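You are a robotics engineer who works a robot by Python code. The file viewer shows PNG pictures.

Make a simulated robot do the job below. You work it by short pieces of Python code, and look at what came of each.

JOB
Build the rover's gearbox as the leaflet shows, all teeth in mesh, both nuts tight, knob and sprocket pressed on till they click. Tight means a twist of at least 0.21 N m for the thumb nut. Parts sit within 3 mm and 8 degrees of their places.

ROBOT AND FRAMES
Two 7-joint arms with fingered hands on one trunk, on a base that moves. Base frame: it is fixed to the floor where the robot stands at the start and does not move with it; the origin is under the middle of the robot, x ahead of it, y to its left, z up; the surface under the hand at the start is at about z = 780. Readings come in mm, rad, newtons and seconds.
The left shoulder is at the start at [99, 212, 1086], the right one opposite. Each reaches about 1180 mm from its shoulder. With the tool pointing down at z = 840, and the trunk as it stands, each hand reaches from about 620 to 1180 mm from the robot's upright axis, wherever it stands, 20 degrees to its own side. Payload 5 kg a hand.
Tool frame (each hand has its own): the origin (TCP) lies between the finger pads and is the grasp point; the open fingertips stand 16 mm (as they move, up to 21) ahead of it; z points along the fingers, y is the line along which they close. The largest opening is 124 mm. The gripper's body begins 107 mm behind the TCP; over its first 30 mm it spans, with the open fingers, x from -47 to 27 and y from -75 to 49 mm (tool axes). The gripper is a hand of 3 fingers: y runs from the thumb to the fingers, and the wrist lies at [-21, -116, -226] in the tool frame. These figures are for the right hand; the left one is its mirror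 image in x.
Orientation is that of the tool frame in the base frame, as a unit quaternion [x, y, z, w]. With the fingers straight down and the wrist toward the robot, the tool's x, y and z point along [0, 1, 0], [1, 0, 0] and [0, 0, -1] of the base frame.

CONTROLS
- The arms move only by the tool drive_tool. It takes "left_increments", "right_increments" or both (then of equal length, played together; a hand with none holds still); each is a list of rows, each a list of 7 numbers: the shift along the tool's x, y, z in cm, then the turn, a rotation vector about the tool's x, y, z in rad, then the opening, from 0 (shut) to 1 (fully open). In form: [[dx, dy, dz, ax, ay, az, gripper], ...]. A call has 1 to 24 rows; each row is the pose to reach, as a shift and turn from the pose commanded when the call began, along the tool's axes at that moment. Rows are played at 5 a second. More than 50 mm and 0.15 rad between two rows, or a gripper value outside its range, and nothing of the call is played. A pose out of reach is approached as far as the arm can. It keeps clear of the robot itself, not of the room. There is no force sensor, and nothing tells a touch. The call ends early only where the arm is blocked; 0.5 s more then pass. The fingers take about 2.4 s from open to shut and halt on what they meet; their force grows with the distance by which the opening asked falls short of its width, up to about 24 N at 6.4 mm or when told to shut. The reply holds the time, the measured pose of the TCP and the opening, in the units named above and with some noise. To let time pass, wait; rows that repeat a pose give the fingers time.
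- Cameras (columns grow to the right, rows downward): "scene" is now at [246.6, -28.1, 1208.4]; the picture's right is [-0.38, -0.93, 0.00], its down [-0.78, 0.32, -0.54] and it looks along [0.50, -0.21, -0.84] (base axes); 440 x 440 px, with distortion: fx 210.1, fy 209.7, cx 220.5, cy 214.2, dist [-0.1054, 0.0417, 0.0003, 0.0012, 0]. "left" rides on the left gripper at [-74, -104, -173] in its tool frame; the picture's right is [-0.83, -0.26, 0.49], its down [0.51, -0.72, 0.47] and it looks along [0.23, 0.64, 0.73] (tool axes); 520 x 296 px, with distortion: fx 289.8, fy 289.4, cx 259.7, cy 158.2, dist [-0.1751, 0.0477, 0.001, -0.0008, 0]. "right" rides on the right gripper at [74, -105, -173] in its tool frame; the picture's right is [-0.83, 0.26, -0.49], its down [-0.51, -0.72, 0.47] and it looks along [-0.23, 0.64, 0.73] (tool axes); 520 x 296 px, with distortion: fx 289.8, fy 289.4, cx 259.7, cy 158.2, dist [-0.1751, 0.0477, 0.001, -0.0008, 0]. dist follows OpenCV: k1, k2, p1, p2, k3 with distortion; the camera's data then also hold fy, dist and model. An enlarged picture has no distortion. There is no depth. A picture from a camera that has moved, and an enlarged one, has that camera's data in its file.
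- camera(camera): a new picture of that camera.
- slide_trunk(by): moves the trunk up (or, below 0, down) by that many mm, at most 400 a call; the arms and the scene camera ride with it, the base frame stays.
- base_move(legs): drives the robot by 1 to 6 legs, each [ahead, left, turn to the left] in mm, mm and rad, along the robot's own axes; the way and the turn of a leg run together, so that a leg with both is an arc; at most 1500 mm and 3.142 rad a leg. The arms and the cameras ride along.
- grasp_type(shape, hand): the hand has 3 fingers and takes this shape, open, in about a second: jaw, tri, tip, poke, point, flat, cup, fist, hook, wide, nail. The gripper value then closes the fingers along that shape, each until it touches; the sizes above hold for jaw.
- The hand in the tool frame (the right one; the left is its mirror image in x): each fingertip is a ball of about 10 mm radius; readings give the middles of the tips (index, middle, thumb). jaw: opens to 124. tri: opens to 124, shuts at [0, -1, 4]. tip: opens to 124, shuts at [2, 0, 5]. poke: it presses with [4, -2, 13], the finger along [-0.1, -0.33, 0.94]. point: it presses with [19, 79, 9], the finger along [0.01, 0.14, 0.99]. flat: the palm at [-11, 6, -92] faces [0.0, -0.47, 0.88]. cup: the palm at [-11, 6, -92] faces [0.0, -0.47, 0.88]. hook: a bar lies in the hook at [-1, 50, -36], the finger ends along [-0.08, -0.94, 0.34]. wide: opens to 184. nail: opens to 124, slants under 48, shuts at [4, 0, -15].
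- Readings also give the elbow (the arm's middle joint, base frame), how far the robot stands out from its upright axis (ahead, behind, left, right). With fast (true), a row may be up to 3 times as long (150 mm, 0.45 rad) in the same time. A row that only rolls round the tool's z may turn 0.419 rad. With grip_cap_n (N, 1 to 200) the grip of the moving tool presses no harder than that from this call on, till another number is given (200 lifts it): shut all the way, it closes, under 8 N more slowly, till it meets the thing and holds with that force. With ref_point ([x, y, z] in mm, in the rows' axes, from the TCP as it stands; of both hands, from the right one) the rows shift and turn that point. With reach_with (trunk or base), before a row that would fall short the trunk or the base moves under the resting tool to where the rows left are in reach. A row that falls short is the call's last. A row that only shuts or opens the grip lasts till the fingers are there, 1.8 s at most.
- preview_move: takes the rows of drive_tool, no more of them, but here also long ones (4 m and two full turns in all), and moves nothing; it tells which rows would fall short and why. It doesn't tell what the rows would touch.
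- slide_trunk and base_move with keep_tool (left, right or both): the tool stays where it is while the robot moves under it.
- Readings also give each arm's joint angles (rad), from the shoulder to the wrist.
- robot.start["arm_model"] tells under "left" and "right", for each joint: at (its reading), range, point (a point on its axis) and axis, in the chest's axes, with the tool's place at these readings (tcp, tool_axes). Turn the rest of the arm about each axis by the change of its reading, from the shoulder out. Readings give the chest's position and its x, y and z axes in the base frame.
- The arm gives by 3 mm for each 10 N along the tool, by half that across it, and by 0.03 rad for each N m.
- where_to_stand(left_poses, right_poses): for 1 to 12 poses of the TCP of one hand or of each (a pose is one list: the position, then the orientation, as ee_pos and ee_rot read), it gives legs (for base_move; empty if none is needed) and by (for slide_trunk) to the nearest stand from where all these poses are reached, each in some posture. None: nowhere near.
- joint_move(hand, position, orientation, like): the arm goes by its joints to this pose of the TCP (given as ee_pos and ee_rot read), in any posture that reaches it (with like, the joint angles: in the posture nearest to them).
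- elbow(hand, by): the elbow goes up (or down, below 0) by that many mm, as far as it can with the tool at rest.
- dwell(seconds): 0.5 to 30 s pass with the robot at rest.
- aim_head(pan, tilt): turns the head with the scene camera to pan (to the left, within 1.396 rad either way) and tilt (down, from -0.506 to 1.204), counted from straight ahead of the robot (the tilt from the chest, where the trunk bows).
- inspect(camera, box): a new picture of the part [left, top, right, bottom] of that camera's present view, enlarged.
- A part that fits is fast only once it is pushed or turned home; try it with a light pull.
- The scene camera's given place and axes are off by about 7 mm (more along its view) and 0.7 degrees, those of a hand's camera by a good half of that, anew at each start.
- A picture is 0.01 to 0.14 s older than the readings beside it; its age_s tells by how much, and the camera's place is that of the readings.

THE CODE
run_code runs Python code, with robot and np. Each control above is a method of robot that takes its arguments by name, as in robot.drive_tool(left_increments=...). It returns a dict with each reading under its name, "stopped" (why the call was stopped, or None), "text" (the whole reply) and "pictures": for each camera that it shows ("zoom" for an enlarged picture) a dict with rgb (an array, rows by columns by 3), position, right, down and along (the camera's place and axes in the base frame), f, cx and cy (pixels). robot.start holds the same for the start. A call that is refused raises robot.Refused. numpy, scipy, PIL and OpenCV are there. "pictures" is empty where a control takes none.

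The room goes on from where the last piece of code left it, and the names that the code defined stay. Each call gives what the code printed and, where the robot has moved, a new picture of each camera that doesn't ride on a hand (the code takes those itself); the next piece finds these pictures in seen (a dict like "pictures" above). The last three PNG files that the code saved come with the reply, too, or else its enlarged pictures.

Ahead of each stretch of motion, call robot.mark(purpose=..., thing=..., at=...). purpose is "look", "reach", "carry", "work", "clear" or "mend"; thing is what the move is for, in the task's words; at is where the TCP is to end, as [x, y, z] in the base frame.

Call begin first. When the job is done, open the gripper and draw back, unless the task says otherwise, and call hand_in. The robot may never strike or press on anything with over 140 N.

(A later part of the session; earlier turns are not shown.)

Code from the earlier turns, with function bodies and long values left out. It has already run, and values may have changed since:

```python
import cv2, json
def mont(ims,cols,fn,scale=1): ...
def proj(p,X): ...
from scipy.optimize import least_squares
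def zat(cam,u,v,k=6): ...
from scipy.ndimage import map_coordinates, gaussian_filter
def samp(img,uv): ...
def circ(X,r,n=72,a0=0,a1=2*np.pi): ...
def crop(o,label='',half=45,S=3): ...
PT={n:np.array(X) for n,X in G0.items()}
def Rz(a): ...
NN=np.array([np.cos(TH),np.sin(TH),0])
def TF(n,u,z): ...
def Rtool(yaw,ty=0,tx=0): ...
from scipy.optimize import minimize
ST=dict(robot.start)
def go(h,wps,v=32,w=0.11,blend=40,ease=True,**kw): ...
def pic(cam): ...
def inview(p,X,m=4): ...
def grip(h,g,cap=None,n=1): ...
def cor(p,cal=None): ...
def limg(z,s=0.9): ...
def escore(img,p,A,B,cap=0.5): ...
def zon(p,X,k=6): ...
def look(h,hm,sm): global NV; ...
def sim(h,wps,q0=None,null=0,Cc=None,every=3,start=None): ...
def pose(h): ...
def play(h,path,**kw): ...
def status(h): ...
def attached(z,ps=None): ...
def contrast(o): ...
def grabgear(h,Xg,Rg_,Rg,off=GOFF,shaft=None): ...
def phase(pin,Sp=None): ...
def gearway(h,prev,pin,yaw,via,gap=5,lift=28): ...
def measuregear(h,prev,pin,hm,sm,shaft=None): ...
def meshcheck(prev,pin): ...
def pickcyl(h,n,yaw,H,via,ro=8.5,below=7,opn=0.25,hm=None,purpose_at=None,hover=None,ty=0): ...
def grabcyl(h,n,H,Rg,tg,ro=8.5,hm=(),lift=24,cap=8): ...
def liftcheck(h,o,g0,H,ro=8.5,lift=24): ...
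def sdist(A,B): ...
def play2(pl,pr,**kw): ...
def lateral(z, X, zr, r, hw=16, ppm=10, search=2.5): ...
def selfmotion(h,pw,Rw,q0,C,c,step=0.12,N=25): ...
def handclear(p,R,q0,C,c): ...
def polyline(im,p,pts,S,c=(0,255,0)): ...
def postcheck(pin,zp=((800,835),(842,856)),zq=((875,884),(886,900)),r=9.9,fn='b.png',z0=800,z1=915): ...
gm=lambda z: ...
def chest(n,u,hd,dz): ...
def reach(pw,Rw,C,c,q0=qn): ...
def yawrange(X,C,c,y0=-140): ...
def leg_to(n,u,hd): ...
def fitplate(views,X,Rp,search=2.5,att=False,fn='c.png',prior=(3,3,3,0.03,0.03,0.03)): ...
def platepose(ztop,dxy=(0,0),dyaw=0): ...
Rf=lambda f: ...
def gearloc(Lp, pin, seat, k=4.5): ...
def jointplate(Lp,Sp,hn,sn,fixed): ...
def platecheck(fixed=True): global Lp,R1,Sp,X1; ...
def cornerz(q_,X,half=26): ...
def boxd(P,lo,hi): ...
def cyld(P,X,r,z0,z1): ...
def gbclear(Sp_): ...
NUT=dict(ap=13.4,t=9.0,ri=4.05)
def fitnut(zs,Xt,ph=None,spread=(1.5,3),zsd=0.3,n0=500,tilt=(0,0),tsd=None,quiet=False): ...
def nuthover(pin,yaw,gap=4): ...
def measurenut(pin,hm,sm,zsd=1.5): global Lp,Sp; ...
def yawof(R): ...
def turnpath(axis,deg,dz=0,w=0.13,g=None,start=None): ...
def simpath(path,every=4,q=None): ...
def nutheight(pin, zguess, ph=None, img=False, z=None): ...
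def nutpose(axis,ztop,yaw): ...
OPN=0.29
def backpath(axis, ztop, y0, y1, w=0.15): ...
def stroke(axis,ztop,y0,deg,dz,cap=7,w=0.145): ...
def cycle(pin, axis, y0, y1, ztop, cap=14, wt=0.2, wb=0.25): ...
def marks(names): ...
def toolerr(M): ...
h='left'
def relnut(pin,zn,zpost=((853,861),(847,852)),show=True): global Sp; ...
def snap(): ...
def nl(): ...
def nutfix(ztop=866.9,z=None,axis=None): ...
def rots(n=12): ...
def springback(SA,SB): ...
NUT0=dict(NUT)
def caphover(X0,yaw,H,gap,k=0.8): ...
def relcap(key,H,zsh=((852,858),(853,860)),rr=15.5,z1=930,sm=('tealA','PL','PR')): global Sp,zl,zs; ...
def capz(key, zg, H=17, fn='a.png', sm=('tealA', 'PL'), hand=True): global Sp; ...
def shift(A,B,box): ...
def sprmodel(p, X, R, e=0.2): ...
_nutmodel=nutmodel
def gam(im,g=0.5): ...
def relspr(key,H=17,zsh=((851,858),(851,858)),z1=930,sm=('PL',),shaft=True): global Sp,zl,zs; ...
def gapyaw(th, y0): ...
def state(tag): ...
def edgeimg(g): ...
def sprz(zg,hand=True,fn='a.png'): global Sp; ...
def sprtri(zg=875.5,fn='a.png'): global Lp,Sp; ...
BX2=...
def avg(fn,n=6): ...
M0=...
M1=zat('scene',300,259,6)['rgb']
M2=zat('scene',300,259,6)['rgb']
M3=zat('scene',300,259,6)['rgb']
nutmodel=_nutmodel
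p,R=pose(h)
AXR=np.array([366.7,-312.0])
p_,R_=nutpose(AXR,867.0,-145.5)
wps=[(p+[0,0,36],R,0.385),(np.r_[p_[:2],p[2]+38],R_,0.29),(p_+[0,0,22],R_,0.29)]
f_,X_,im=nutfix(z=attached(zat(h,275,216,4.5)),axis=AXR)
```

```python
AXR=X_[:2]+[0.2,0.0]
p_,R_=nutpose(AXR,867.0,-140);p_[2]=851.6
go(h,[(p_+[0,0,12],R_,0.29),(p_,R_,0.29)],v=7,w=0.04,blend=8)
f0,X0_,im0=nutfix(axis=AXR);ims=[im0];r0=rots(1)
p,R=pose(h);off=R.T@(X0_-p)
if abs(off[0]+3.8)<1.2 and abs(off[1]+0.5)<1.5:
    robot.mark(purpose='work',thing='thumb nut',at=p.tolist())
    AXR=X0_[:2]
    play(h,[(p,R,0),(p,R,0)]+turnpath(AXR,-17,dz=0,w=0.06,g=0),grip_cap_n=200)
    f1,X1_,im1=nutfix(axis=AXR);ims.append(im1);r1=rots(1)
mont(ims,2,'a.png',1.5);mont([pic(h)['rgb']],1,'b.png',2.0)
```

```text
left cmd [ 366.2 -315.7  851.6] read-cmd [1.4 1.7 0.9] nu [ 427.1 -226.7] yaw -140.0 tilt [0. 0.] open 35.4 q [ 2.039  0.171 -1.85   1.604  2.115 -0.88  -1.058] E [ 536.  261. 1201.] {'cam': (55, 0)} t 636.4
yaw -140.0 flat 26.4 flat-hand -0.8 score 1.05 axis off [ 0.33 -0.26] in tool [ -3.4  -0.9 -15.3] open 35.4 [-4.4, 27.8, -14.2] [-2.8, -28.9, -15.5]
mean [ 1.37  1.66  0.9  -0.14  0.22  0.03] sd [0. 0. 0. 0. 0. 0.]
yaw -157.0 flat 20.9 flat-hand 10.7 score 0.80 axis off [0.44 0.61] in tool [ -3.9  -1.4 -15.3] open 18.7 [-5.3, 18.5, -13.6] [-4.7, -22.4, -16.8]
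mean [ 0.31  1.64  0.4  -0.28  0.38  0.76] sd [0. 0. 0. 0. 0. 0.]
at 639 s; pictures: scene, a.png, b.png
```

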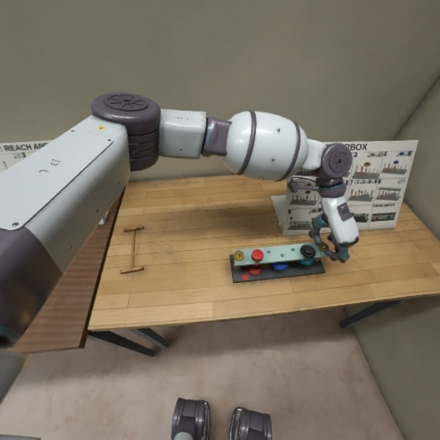

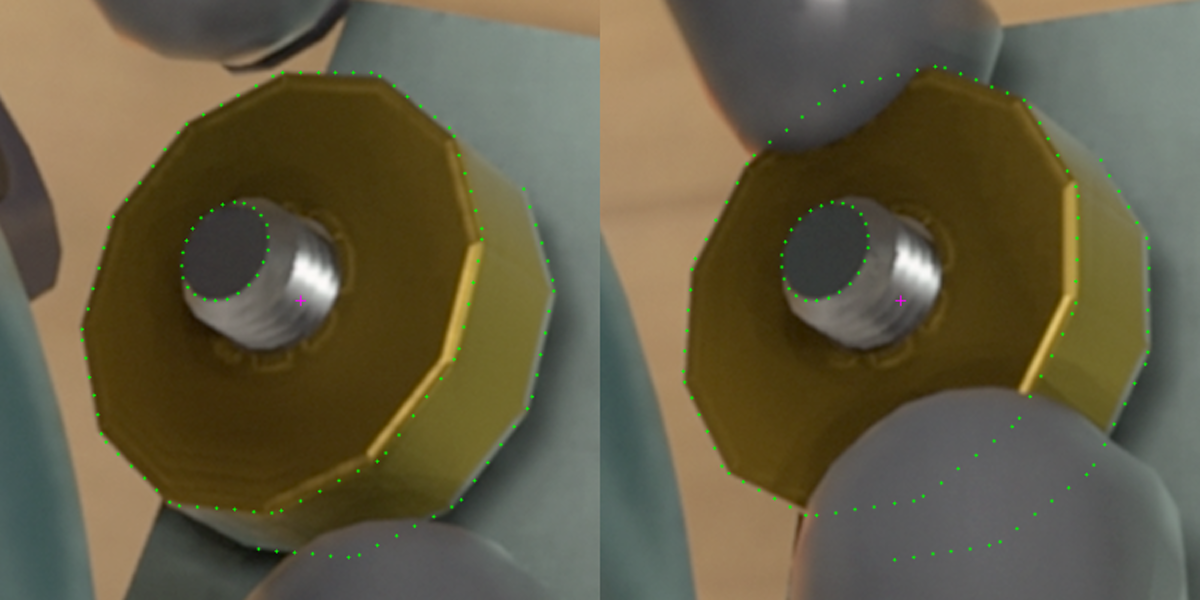

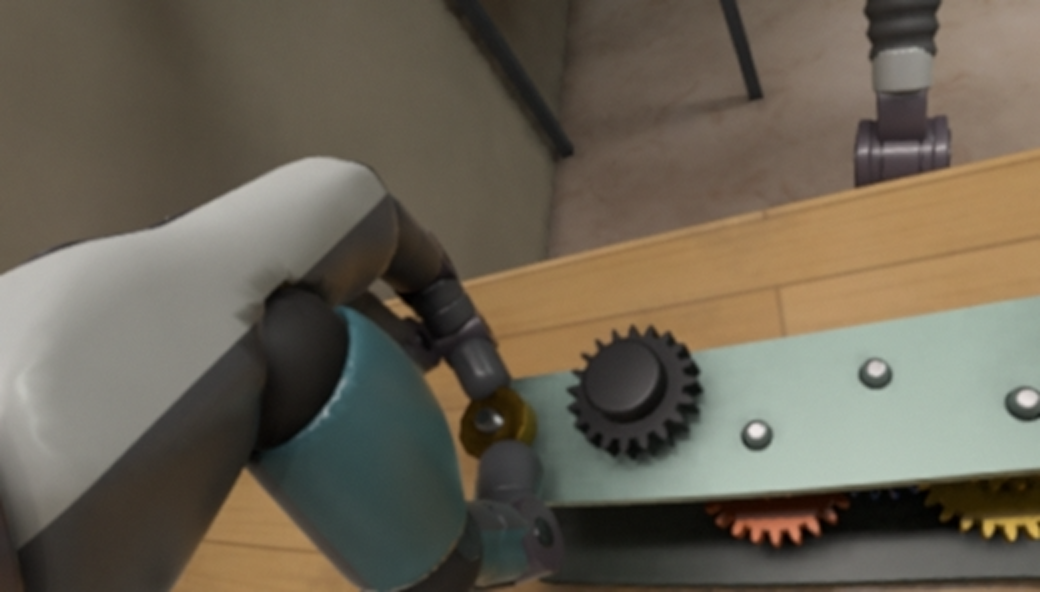

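```python
TILES=[(300,45),(430,50),(430,120),(340,130),(200,30)]
AXL=AXR.copy()
SA=snap()
p,R=pose(h);play(h,[(p,R,OPN),(p,R,OPN)])
SB=snap();rb=rots(1)
x=springback(SA,SB)
for i in range(3): nutfix(axis=AXR)
```

```text
mean [ 0.21  1.64  0.4  -0.19  0.31  0.42] sd [0. 0. 0. 0. 0. 0.]
yaw -157.0 flat 20.9 flat-hand 10.7 score 0.80 axis off [0.44 0.62] in tool [ -4.   -1.4 -15.3] open 37.2 [-3.8, 27.6, -14.6] [-2.9, -28.6, -16.9]
yaw -157.0 flat 24.0 flat-hand 13.8 score 1.03 axis off [0.33 0.55] in tool [ -3.9  -1.3 -15.3] open 37.2 [-3.8, 27.6, -14.6] [-2.9, -28.6, -16.9]
moved [0.24 0.23 0.27] turned deg [ 0.02  -0.052 -0.329] inliers 79 of 109 -> twist 0.19 N m
yaw -157.0 flat 23.9 flat-hand 13.7 score 1.03 axis off [0.33 0.55] in tool [ -3.9  -1.3 -15.3] open 37.2 [-3.8, 27.6, -14.6] [-2.9, -28.6, -16.9]
yaw -157.0 flat 23.9 flat-hand 13.7 score 1.03 axis off [0.33 0.56] in tool [ -3.9  -1.3 -15.3] open 37.2 [-3.8, 27.6, -14.6] [-2.9, -28.6, -16.9]
yaw -157.0 flat 23.9 flat-hand 13.7 score 1.03 axis off [0.33 0.55] in tool [ -3.9  -1.3 -15.3] open 37.2 [-3.8, 27.6, -14.6] [-2.9, -28.6, -16.9]
at 641 s; pictures: scene, a.png
```

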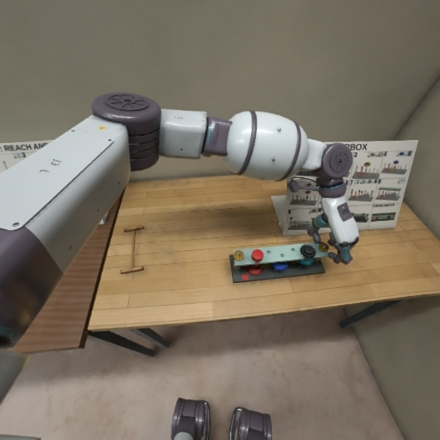

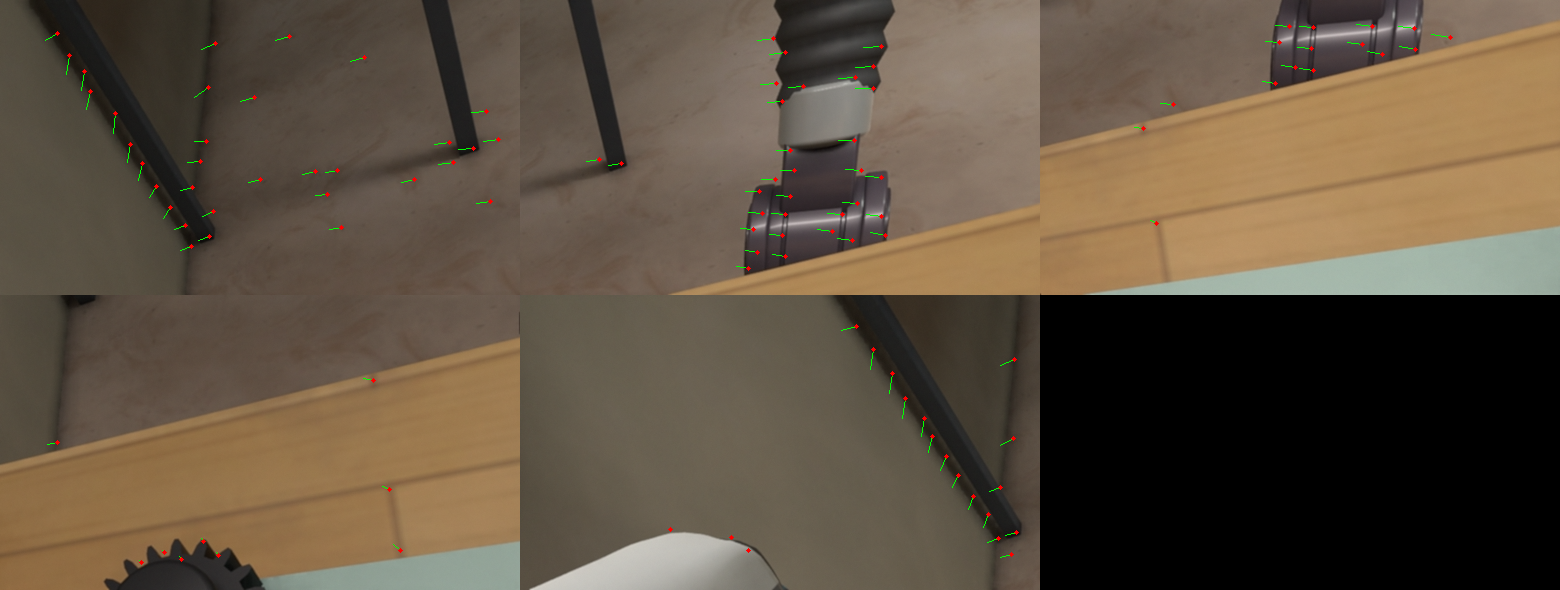

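```python
def nutang(z,X):
    p=cor(z);I=limg(z,0.7);A=np.arange(0,30,0.5);best=[]
    for a_ in A:
        f=minimize(lambda x:-escore(I,p,*nutmodel(p,X+np.r_[x,0],Rz(np.radians(a_)),0.15),cap=0.35),np.zeros(2),method='Nelder-Mead',options=dict(xatol=0.01,fatol=1e-4,maxfev=50,initial_simplex=np.array([[0,0],[.08,0],[0,.08]])));best.append(-f.fun)
    s=np.array(best);w=np.clip(s-np.median(s),0,None)**2;a=np.degrees(np.angle((w*np.exp(1j*np.radians(A*12))).sum()))/12%30
    print('flat %.1f (peak %.1f)'%(a,A[s.argmax()]));return a
for S_ in(SA,SB):
    _,X_,_=nutfix(z=S_['zp'],axis=AXR);nutang(S_['zp'],X_)
E=np.dstack([edgeimg(SA['zp']),edgeimg(SB['zp']),edgeimg(SB['zp'])]);mont([np.clip(E*150,0,255).astype(np.uint8)[30:280,60:320]],1,'a.png',4)
```

```text
yaw -157.0 flat 20.9 flat-hand 10.7 score 0.80 axis off [0.44 0.62] in tool [ -4.   -1.4 -15.3] open 37.2 [-3.8, 27.6, -14.6] [-2.9, -28.6, -16.9]
flat 22.4 (peak 21.0)
yaw -157.0 flat 24.0 flat-hand 13.8 score 1.03 axis off [0.33 0.55] in tool [ -3.9  -1.3 -15.3] open 37.2 [-3.8, 27.6, -14.6] [-2.9, -28.6, -16.9]
flat 23.6 (peak 24.0)
at 641 s; pictures: a.png
```

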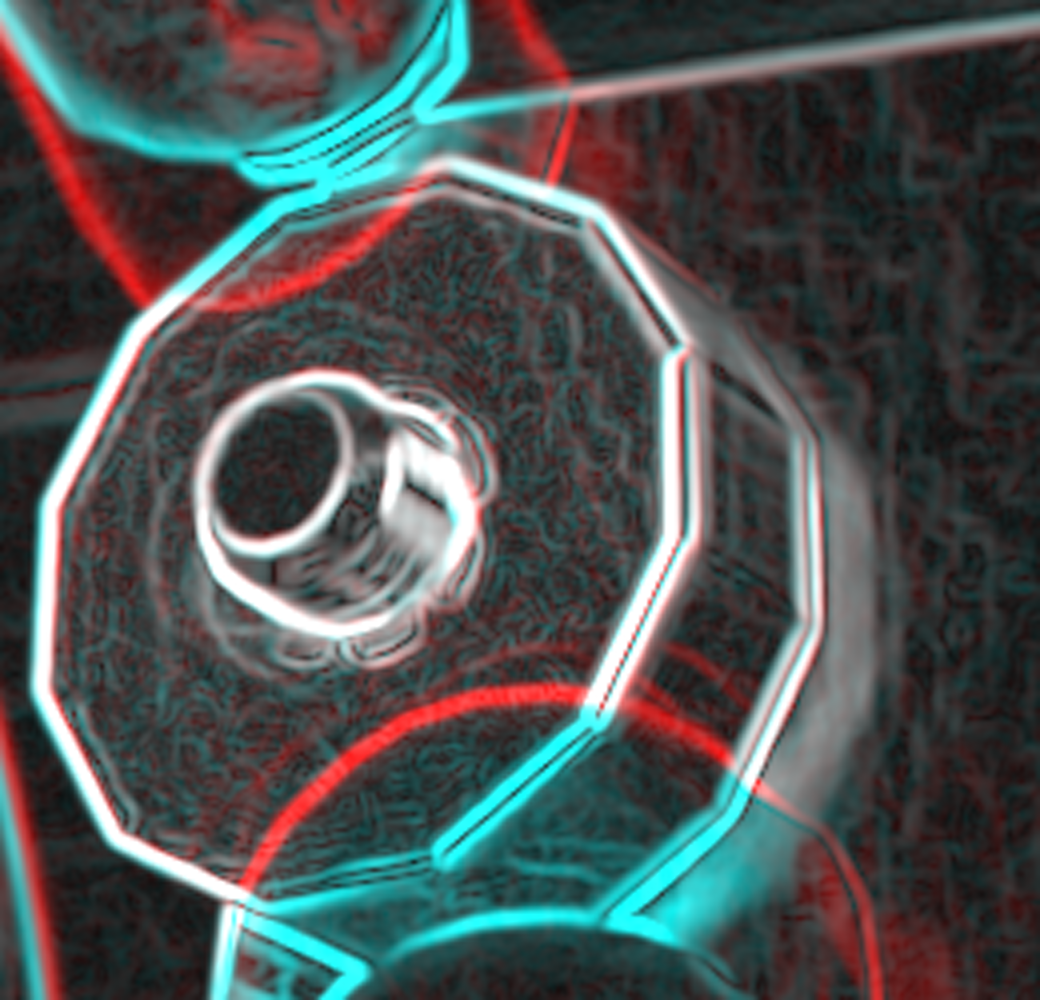

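```python
AXR=X_[:2].copy();AXL=AXR.copy()
p_,R_=nutpose(AXR,867.0,-167);p_[2]=851.5
go(h,[(p_,R_,OPN)],v=7,w=0.09)
zA=attached(zat(h,268,208,5));_,Xa_,_=nutfix(z=zA,axis=AXR);a0=nutang(zA,Xa_);r0=rots(1)
p,R=pose(h)
play(h,[(p,R,0),(p,R,0)]+turnpath(Xa_[:2],-20,dz=0,w=0.06,g=0),grip_cap_n=200)
zB=attached(zat(h,268,208,5));_,Xb_,im1=nutfix(z=zB,axis=AXR);a1=nutang(zB,Xb_);r1=rots(1)
mont([im1],1,'a.png',1.5);mont([pic(h)['rgb']],1,'b.png',2.0);status(h)
```

```text
left cmd [ 365.1 -315.5  851.5] read-cmd [0.4 1.6 0.1] nu [ 425.9 -226.7] yaw -167.0 tilt [0. 0.] open 36.6 q [ 1.984  0.072 -1.787  1.442  2.187 -1.223 -1.499] E [ 527.  213. 1178.] {'cam': (30, 0)} t 642.3
yaw -167.0 flat 24.5 flat-hand -5.7 score 1.03 axis off [-0.56 -0.92] in tool [ -2.9  -0.1 -15.4] open 36.6 [-3.8, 27.6, -14.6] [-2.9, -28.6, -16.9]
flat 24.6 (peak 24.5)
mean [ 0.41  1.57  0.1  -0.24  0.24  0.12] sd [0. 0. 0. 0. 0. 0.]
yaw 173.0 flat 20.8 flat-hand 10.6 score 0.78 axis off [-0.37 -0.09] in tool [ -3.7  -0.  -15.4] open 20.3 [-5.9, 18.4, -14.9] [-4.7, -21.5, -17.4]
flat 22.4 (peak 20.5)
mean [ 1.19  1.66  0.1  -0.17  0.44  0.26] sd [0. 0. 0. 0. 0. 0.]
left cmd [ 364.1 -315.3  851.5] read-cmd [1.2 1.7 0.1] nu [ 424.9 -226.8] yaw 173.0 tilt [0. 0.] open 20.3 q [ 1.967 -0.016 -1.773  1.34   2.176 -1.45  -1.782] E [ 515.  172. 1173.] {'cam': (22, 0)} t 645.5
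at 646 s; pictures: scene, a.png, b.png
```

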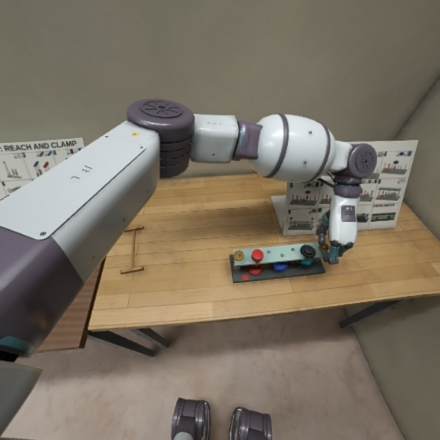

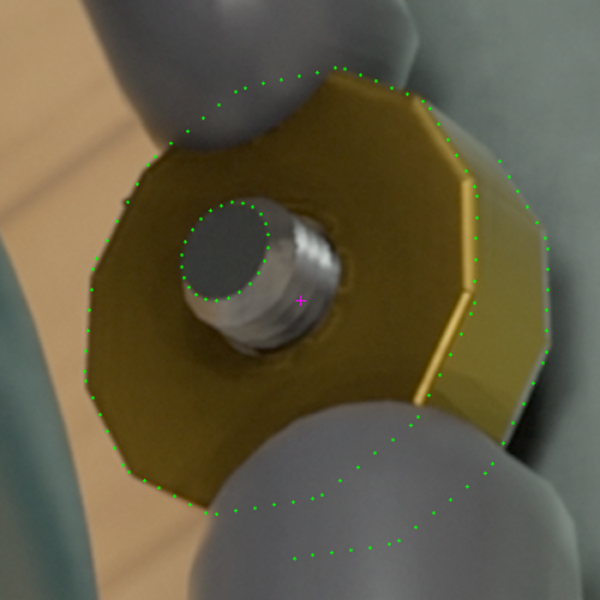

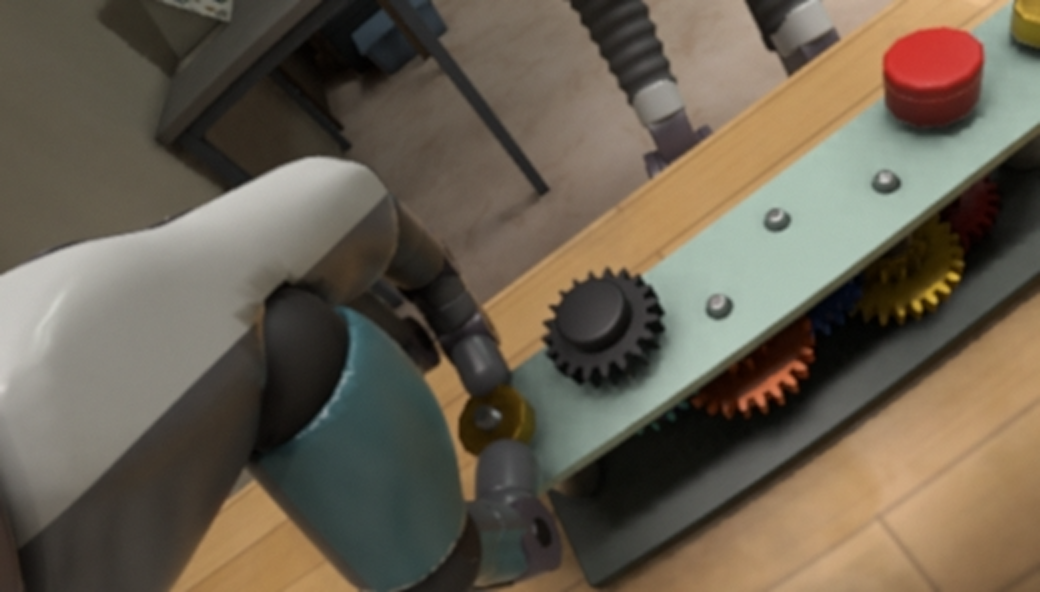

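```python
def lagnow(tag):
    Lq=attached(pic(h));O={};ims=[]
    for n in('P2','P3','P4'):
        uv=inview(Lq,PT[n],6)
        if uv is None: continue
        z=attached(zat(h,*uv,6));P=cor(z);I=limg(z,0.8)
        # the pin's tip and the plate's hole together
        def sc(x,e=0.2):
            X=PT[n]+np.r_[x[:2],0];return -escore(I,P,circ(X,2.1-e,30),circ(X,2.1+e,30),cap=0.35)-escore(I,P,circ(np.r_[X[:2]+x[2:4],852.5],4.55-e,40),circ(np.r_[X[:2]+x[2:4],852.5],4.55+e,40),cap=0.35)
        _,a,b=min((sc(np.array([a,b,0,0]),0.4),a,b) for a in np.arange(-5,5.1,0.4) for b in np.arange(-5,5.1,0.4))
        x0=np.array([a,b,0,0.]);f=minimize(sc,x0,method='Nelder-Mead',options=dict(xatol=0.003,fatol=1e-5,initial_simplex=x0+np.r_[np.zeros((1,4)),np.eye(4)*0.15]))
        O[n]=f.x[:2]+f.x[2:4]/2;X=PT[n]+np.r_[f.x[:2],0];u,v=proj(P,X-[0,0,2])[0]
        ims.append(crop(dict(z=z,u=u,v=v,ring=np.vstack([proj(P,circ(X,2.1,30)),proj(P,circ(np.r_[X[:2]+f.x[2:4],852.5],4.55,40))])),half=70,S=2))
    z=attached(zat(h,268,208,5));_,Xn,_=nutfix(z=z,axis=AXR);O['PR']=Xn[:2]-PT['PR'][:2];a_=nutang(z,Xn)
    A=np.array([PT[n][:2] for n in O]);D=np.array(list(O.values()));A=A-A.mean(0);D=D-D.mean(0);rot=(A[:,0]*D[:,1]-A[:,1]*D[:,0]).sum()/(A**2).sum()
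    print(tag,'hand lags %.3f deg'%-np.degrees(rot),{k:v.round(2).tolist() for k,v in O.items()});return -np.degrees(rot),ims
l1,i1=lagnow('wound 20');mont(i1,3,'a.png')
```

```text
yaw 173.0 flat 20.8 flat-hand 10.6 score 0.78 axis off [-0.39 -0.1 ] in tool [ -3.7  -0.  -15.4] open 20.3 [-5.9, 18.4, -14.9] [-4.7, -21.5, -17.4]
flat 22.5 (peak 20.5)
wound 20 hand lags -0.001 deg {'P2': [-1.48, 0.72], 'P3': [-1.76, 0.03], 'P4': [-0.99, -0.86], 'PR': [-1.92, -0.76]}
at 646 s; pictures: a.png
```

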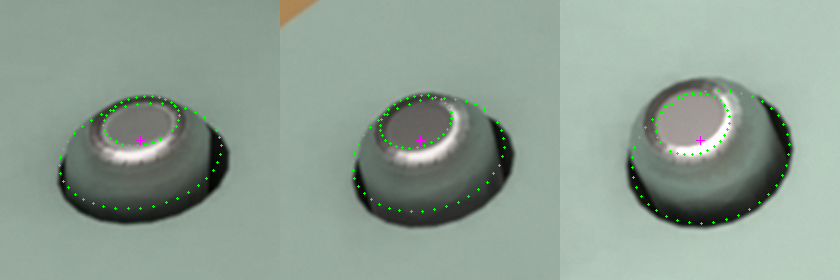

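```python
def edgeyaw(show=False):
    Lq=attached(pic(h));cam=cor(Lq)['position'];out=[];vis=[]
    for n0,zz in((403,852.5),(451,847.5)):
        pts=[]
        us=np.arange(-140,-44,1.0) if n0==403 else np.arange(-200,-30,1.0)
        for ch in np.array_split(us,2 if n0==403 else 3):
            uv=inview(Lq,TF(n0,ch.mean(),zz),3)
            if uv is None: continue
            z=attached(zat(h,*uv,2.5));P=cor(z);I=np.log(gaussian_filter(z['rgb'].astype(float),(0.9,0.9,0))+15);dn=np.arange(-5,5,0.1)
            Q=np.array([[TF(n0+d_,u,zz) for d_ in dn] for u in ch]);UV=proj(P,Q.reshape(-1,3)).reshape(len(ch),len(dn),2)
            okk=(UV.min(1)>3).all(1)&(UV.max(1)<[516,292]).all(1)
            V=samp(I,UV.reshape(-1,2)).reshape(len(ch),len(dn),3);G=np.linalg.norm(V[:,4:]-V[:,:-4],axis=2);im=z['rgb'].copy()
            for u,g,o_ in zip(ch,G,okk):
                j=g.argmax()
                if o_ and 3<j<len(g)-4 and g[j]>0.08:
                    w=np.clip(g[j-3:j+4]-0.6*g[j],0,None);d_=(dn[j-1:j+6]*w).sum()/w.sum();pts.append((u,n0+d_));cv2.circle(im,tuple(np.int32(proj(P,TF(n0+d_,u,zz))[0])),1,(255,0,0),-1)
            vis.append(im)
        pts=np.array(pts);f=least_squares(lambda x:x[0]+x[1]*(pts[:,0]+100)-pts[:,1],[np.median(pts[:,1]),0],loss='cauchy',f_scale=0.05)
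        out.append((np.degrees(f.x[1]),(cam@NN-f.x[0])/(cam[2]-zz),int((abs(f.fun)<0.1).sum()),len(pts)))
    (a,s1,*_),(b,s2,*_)=out;psi=a-(b-a)/(s2-s1)*s1
    print('yaw %.1f edges'%yawof(pose(h)[1]),np.round(out,3).tolist(),'mean %.3f extrapolated %.3f'%((a+b)/2,psi))
    if show: mont(vis,3,'a.png')
    return (a+b)/2,psi
e0=edgeyaw(True);e0=edgeyaw()
```

```text
yaw 173.0 edges [[-0.23, 0.792, 96.0, 96.0], [-0.131, 0.494, 141.0, 170.0]] mean -0.181 extrapolated 0.032
yaw 173.0 edges [[-0.239, 0.792, 93.0, 96.0], [-0.129, 0.494, 141.0, 170.0]] mean -0.184 extrapolated 0.054
at 646 s; pictures: a.png
```

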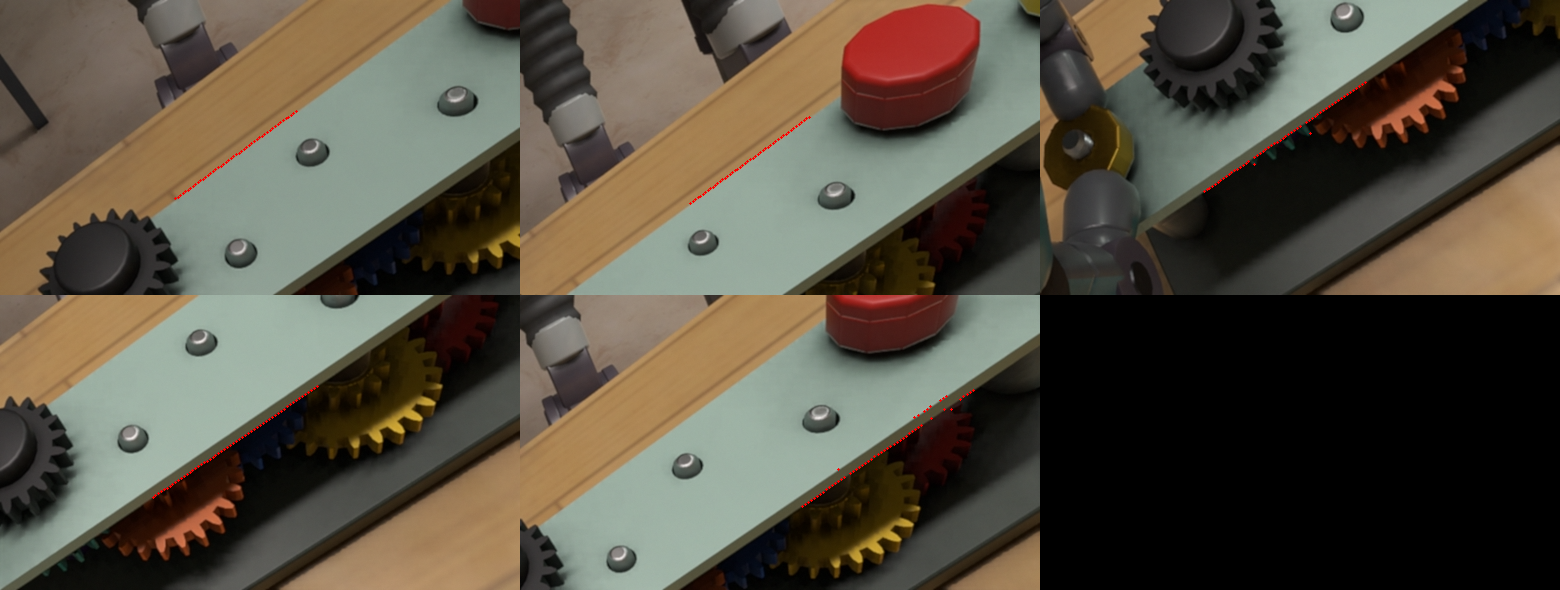

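```python
EL=[e0];ims=[]
def probe():
    e=edgeyaw();z=attached(zat(h,268,208,5));_,Xn,im=nutfix(z=z,axis=AXR);a_=nutang(z,Xn);rots(1);EL.append(e);ims.append(im);return e,a_
for i in range(2):
    play(h,turnpath(Xa_[:2],-7,dz=0,w=0.06,g=0),grip_cap_n=200);e,a_=probe()
    if e[0]-e0[0]>0.55: break
mont(ims,4,'a.png')
```

```text
yaw 166.0 edges [[0.415, 0.822, 90.0, 96.0], [0.561, 0.522, 129.0, 169.0]] mean 0.488 extrapolated 0.814
yaw 166.0 flat 23.2 flat-hand -10.0 score 0.77 axis off [-0.31  0.03] in tool [ -3.8   0.1 -15.4] open 20.3 [-5.9, 18.4, -14.9] [-5.0, -20.9, -17.7]
flat 23.9 (peak 23.0)
mean [ 1.21  1.7   0.1  -0.34  0.33  0.81] sd [0. 0. 0. 0. 0. 0.]
at 647 s; pictures: scene, a.png
```

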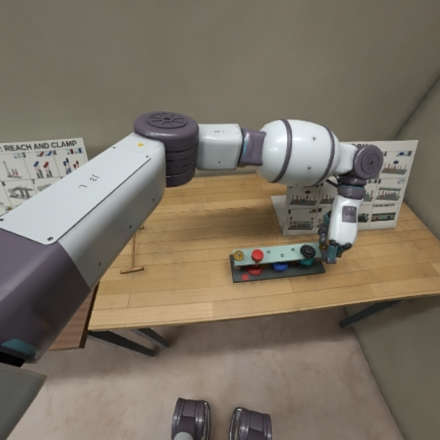

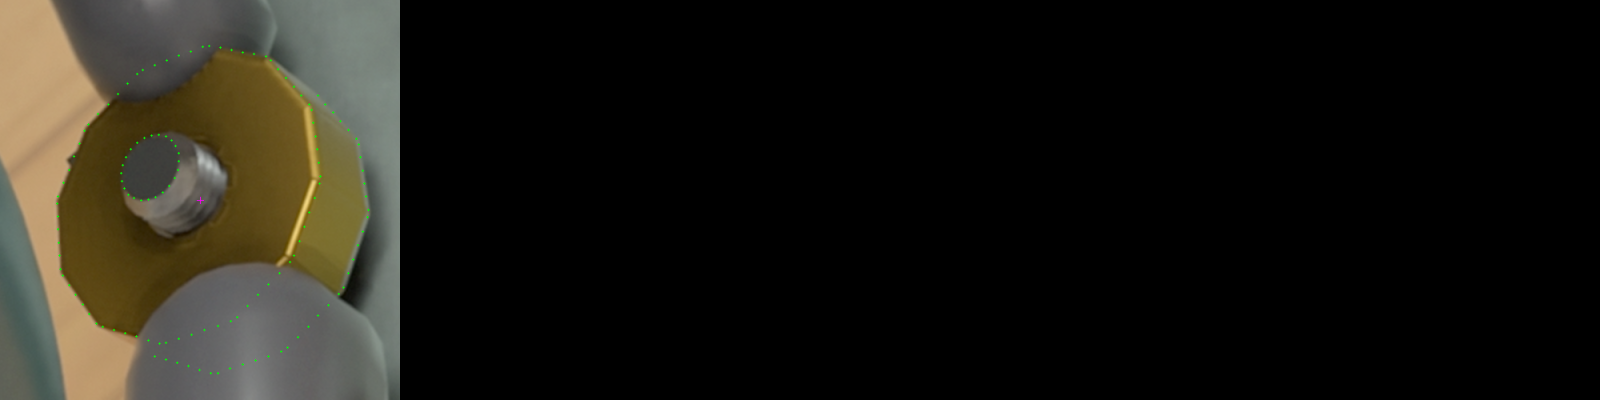

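```python
TILES=[(300,45),(430,230),(440,120),(340,130),(200,30)]
SA=snap();eA=edgeyaw()
p,R=pose(h);play(h,[(p,R,OPN),(p,R,OPN)])
SB=snap();eB=edgeyaw();rots(1)
print('edges: spring-back %.2f / %.2f deg'%(eA[0]-eB[0],eA[1]-eB[1]))
x=springback(SA,SB)
_,Xn,_=nutfix(z=SB['zp'],axis=AXR);nutang(SB['zp'],Xn)
```

```text
yaw 166.0 edges [[0.405, 0.822, 93.0, 96.0], [0.564, 0.522, 134.0, 170.0]] mean 0.485 extrapolated 0.841
yaw 166.0 edges [[-0.112, 0.829, 90.0, 96.0], [0.049, 0.528, 136.0, 170.0]] mean -0.032 extrapolated 0.331
mean [ 1.21  1.6   0.1  -0.44  0.27  0.4 ] sd [0. 0. 0. 0. 0. 0.]
edges: spring-back 0.52 / 0.51 deg
yaw 166.0 flat 23.5 flat-hand -9.7 score 0.77 axis off [-0.31  0.04] in tool [ -3.8   0.1 -15.4] open 37.9 [-4.8, 27.8, -15.1] [-2.8, -27.9, -16.6]
yaw 166.0 flat 24.0 flat-hand -9.2 score 1.04 axis off [-0.37  0.11] in tool [ -3.9   0.2 -15.4] open 37.9 [-4.8, 27.8, -15.1] [-2.8, -27.9, -16.6]
moved [ 0.16 -0.58  0.51] turned deg [-0.022 -0.049 -0.484] inliers 168 of 187 -> twist 0.28 N m
yaw 166.0 flat 24.0 flat-hand -9.2 score 1.04 axis off [-0.37  0.11] in tool [ -3.9   0.2 -15.4] open 37.9 [-4.8, 27.8, -15.1] [-2.8, -27.9, -16.6]
flat 23.1 (peak 24.0)
at 648 s; pictures: scene, a.png
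```

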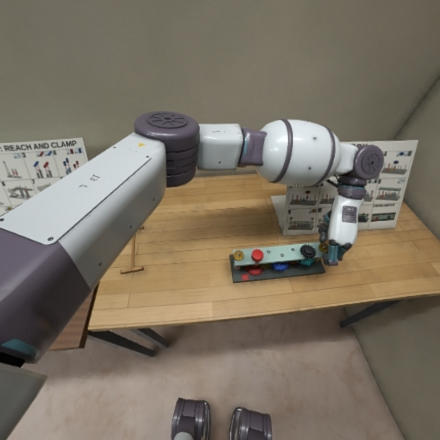

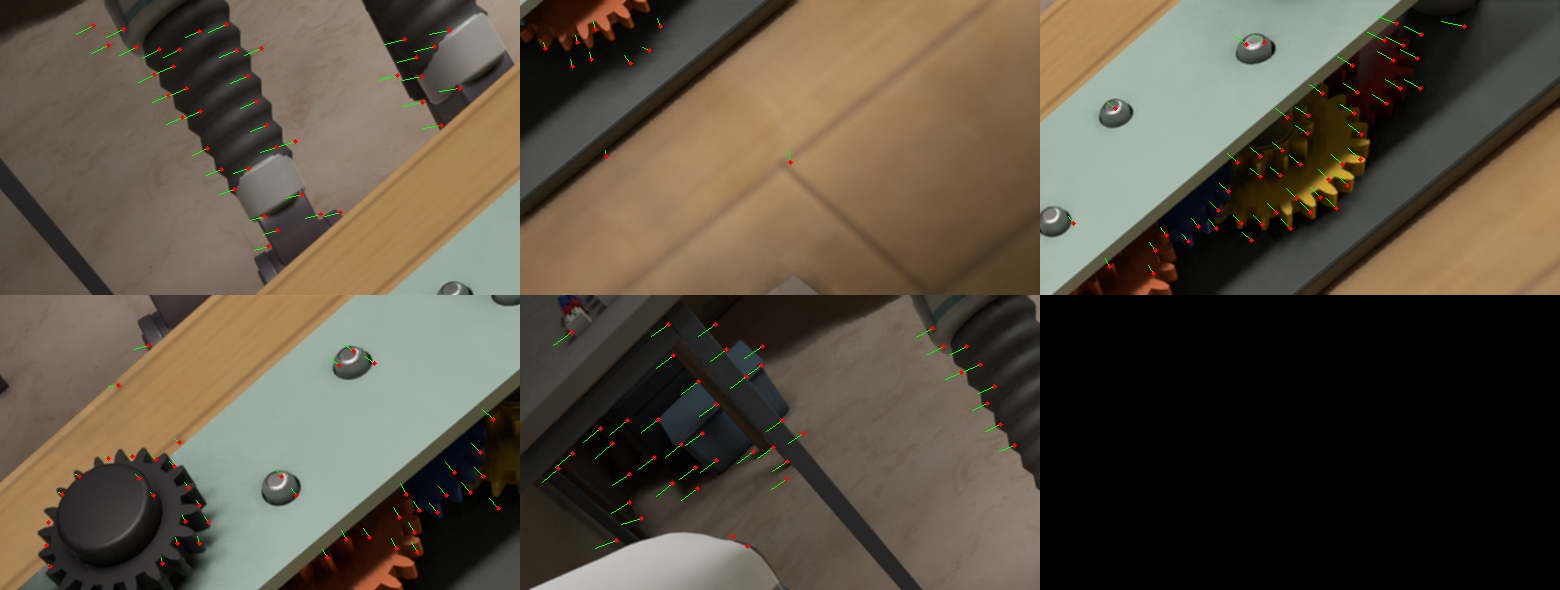

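```python
Lq=attached(pic(h))
a=zon(Lq,np.r_[PT['P4'][:2],822],3.2);b=zon(Lq,np.r_[PT['P2'][:2],805],3.2)
mont([gam(a['rgb'],0.55),gam(b['rgb'],0.55)],1,'a.png',2.4)
p,R=pose(h);Re=Rtool(-140)
pe=TF(440,170,1010)
wps=[(p+[0,0,55],R,OPN),(TF(425,-130,965),Rtool(-175),0.6),(pe,Re,1.0)]
q=sim(h,wps,every=3)
```

```text
0 [ 425. -227.  865.] err 0 marg 0.36 [ 1.94 -0.04 -1.7   1.32  2.11 -1.57 -1.83] E [ 509.  161. 1161.] {'cam': (18, 0)}
3 [ 425. -183.  933.] err 0 marg 0.49 [ 2.01  0.1  -1.65  1.51  2.17 -1.52 -1.64] E [ 531.  227. 1198.] {'cam': (7, 0)}
6 [ 426. -101.  969.] err 0 marg 0.61 [ 2.05  0.34 -1.62  1.75  2.19 -1.4  -1.43] E [ 541.  337. 1219.] {'cam': (9, 0)}
9 [431. -13. 983.] err 0 marg 0.57 [ 2.08  0.57 -1.62  1.94  2.19 -1.32 -1.31] E [ 524.  446. 1229.] {'cam': (15, 0)}
12 [435.  76. 996.] err 0 marg 0.43 [ 2.1   0.8  -1.62  2.08  2.18 -1.28 -1.23] E [ 481.  551. 1237.] {'cam': (19, 0)}
15 [ 439.  159. 1008.] err 0 marg 0.34 [ 2.12  1.03 -1.62  2.17  2.19 -1.28 -1.19] E [ 418.  640. 1241.] {'cam': (20, 0)}
16 [ 440.  170. 1010.] err 0 marg 0.33 [ 2.13  1.06 -1.62  2.18  2.19 -1.28 -1.19] E [ 408.  650. 1241.] {'cam': (20, 0)}
min {'leaf': 97, 'leaf2': 260, 'wall': 246, 'side': 368, 'low': 223, 'cam': 7} margin 0.33 err 0.0
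at 648 s; pictures: a.png
```

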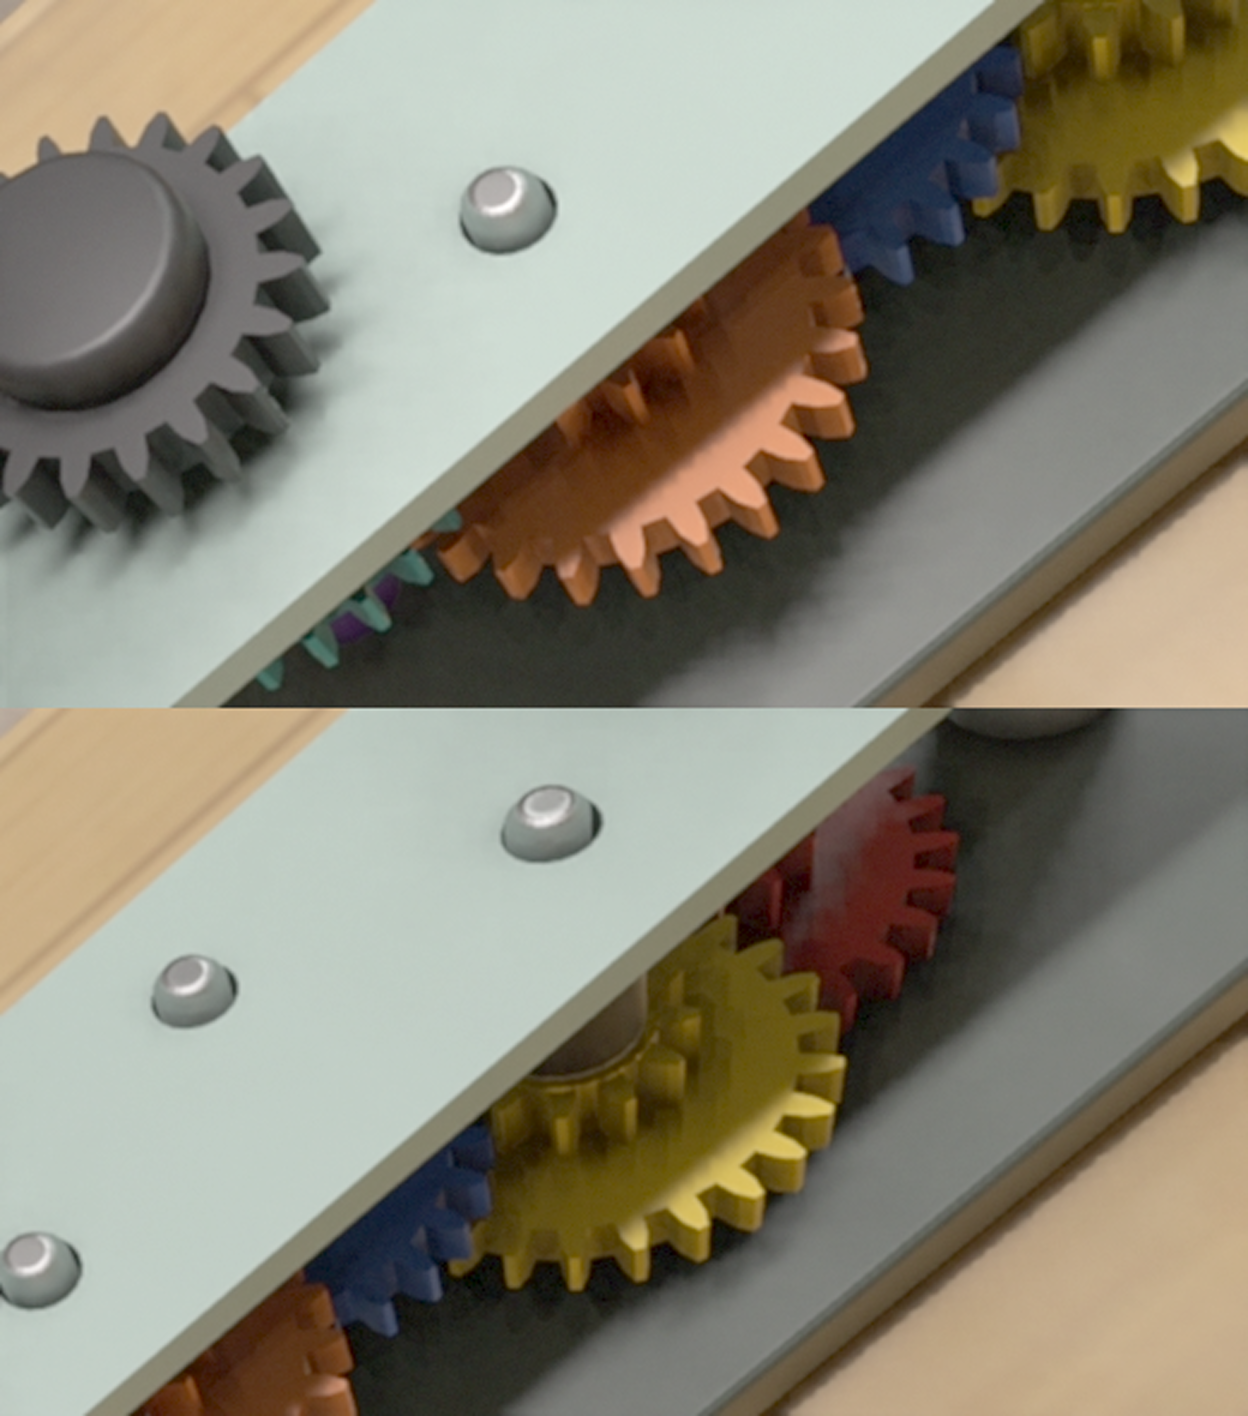

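```python
p,R=pose(h);pe=TF(445,110,1020)
robot.mark(purpose='clear',thing='gearbox',at=pe.tolist())
wps=[(p+[0,0,60],R,OPN),(TF(428,-130,975),Rtool(-168),0.55),(pe,Rtool(-135),1.0)]
go(h,wps,v=26,w=0.1,blend=24)
_,Sp=look(h,[],['PL'])
a=zat('scene',258,262,6)['rgb'];b=zat('scene',302,258,6)['rgb']
mont([gam(a,0.75),gam(b,0.75)],2,'a.png',1.9)
mont([zat('scene',270,225,1.6)['rgb']],1,'b.png',2.4)
print(ST['left_opening'],ST['right_opening'])
```

```text
left cmd [ 458.3    8.7 1020. ] read-cmd [-0.1  1.3 -1.8] nu [445. 110.] yaw -135.0 tilt [-0.  0.] open 110.6 q [ 2.053  0.951 -1.506  2.154  2.126 -1.241 -0.998] E [ 444.  610. 1221.] {'cam': (29, 0)} t 652.4
s130 delta [ 0.03  0.02 -0.01 -0.02  0.04 -0.01] {'PL': 0.02} dropped []
110.6 123.8
at 654 s; pictures: scene, c.png, a.png, b.png
```

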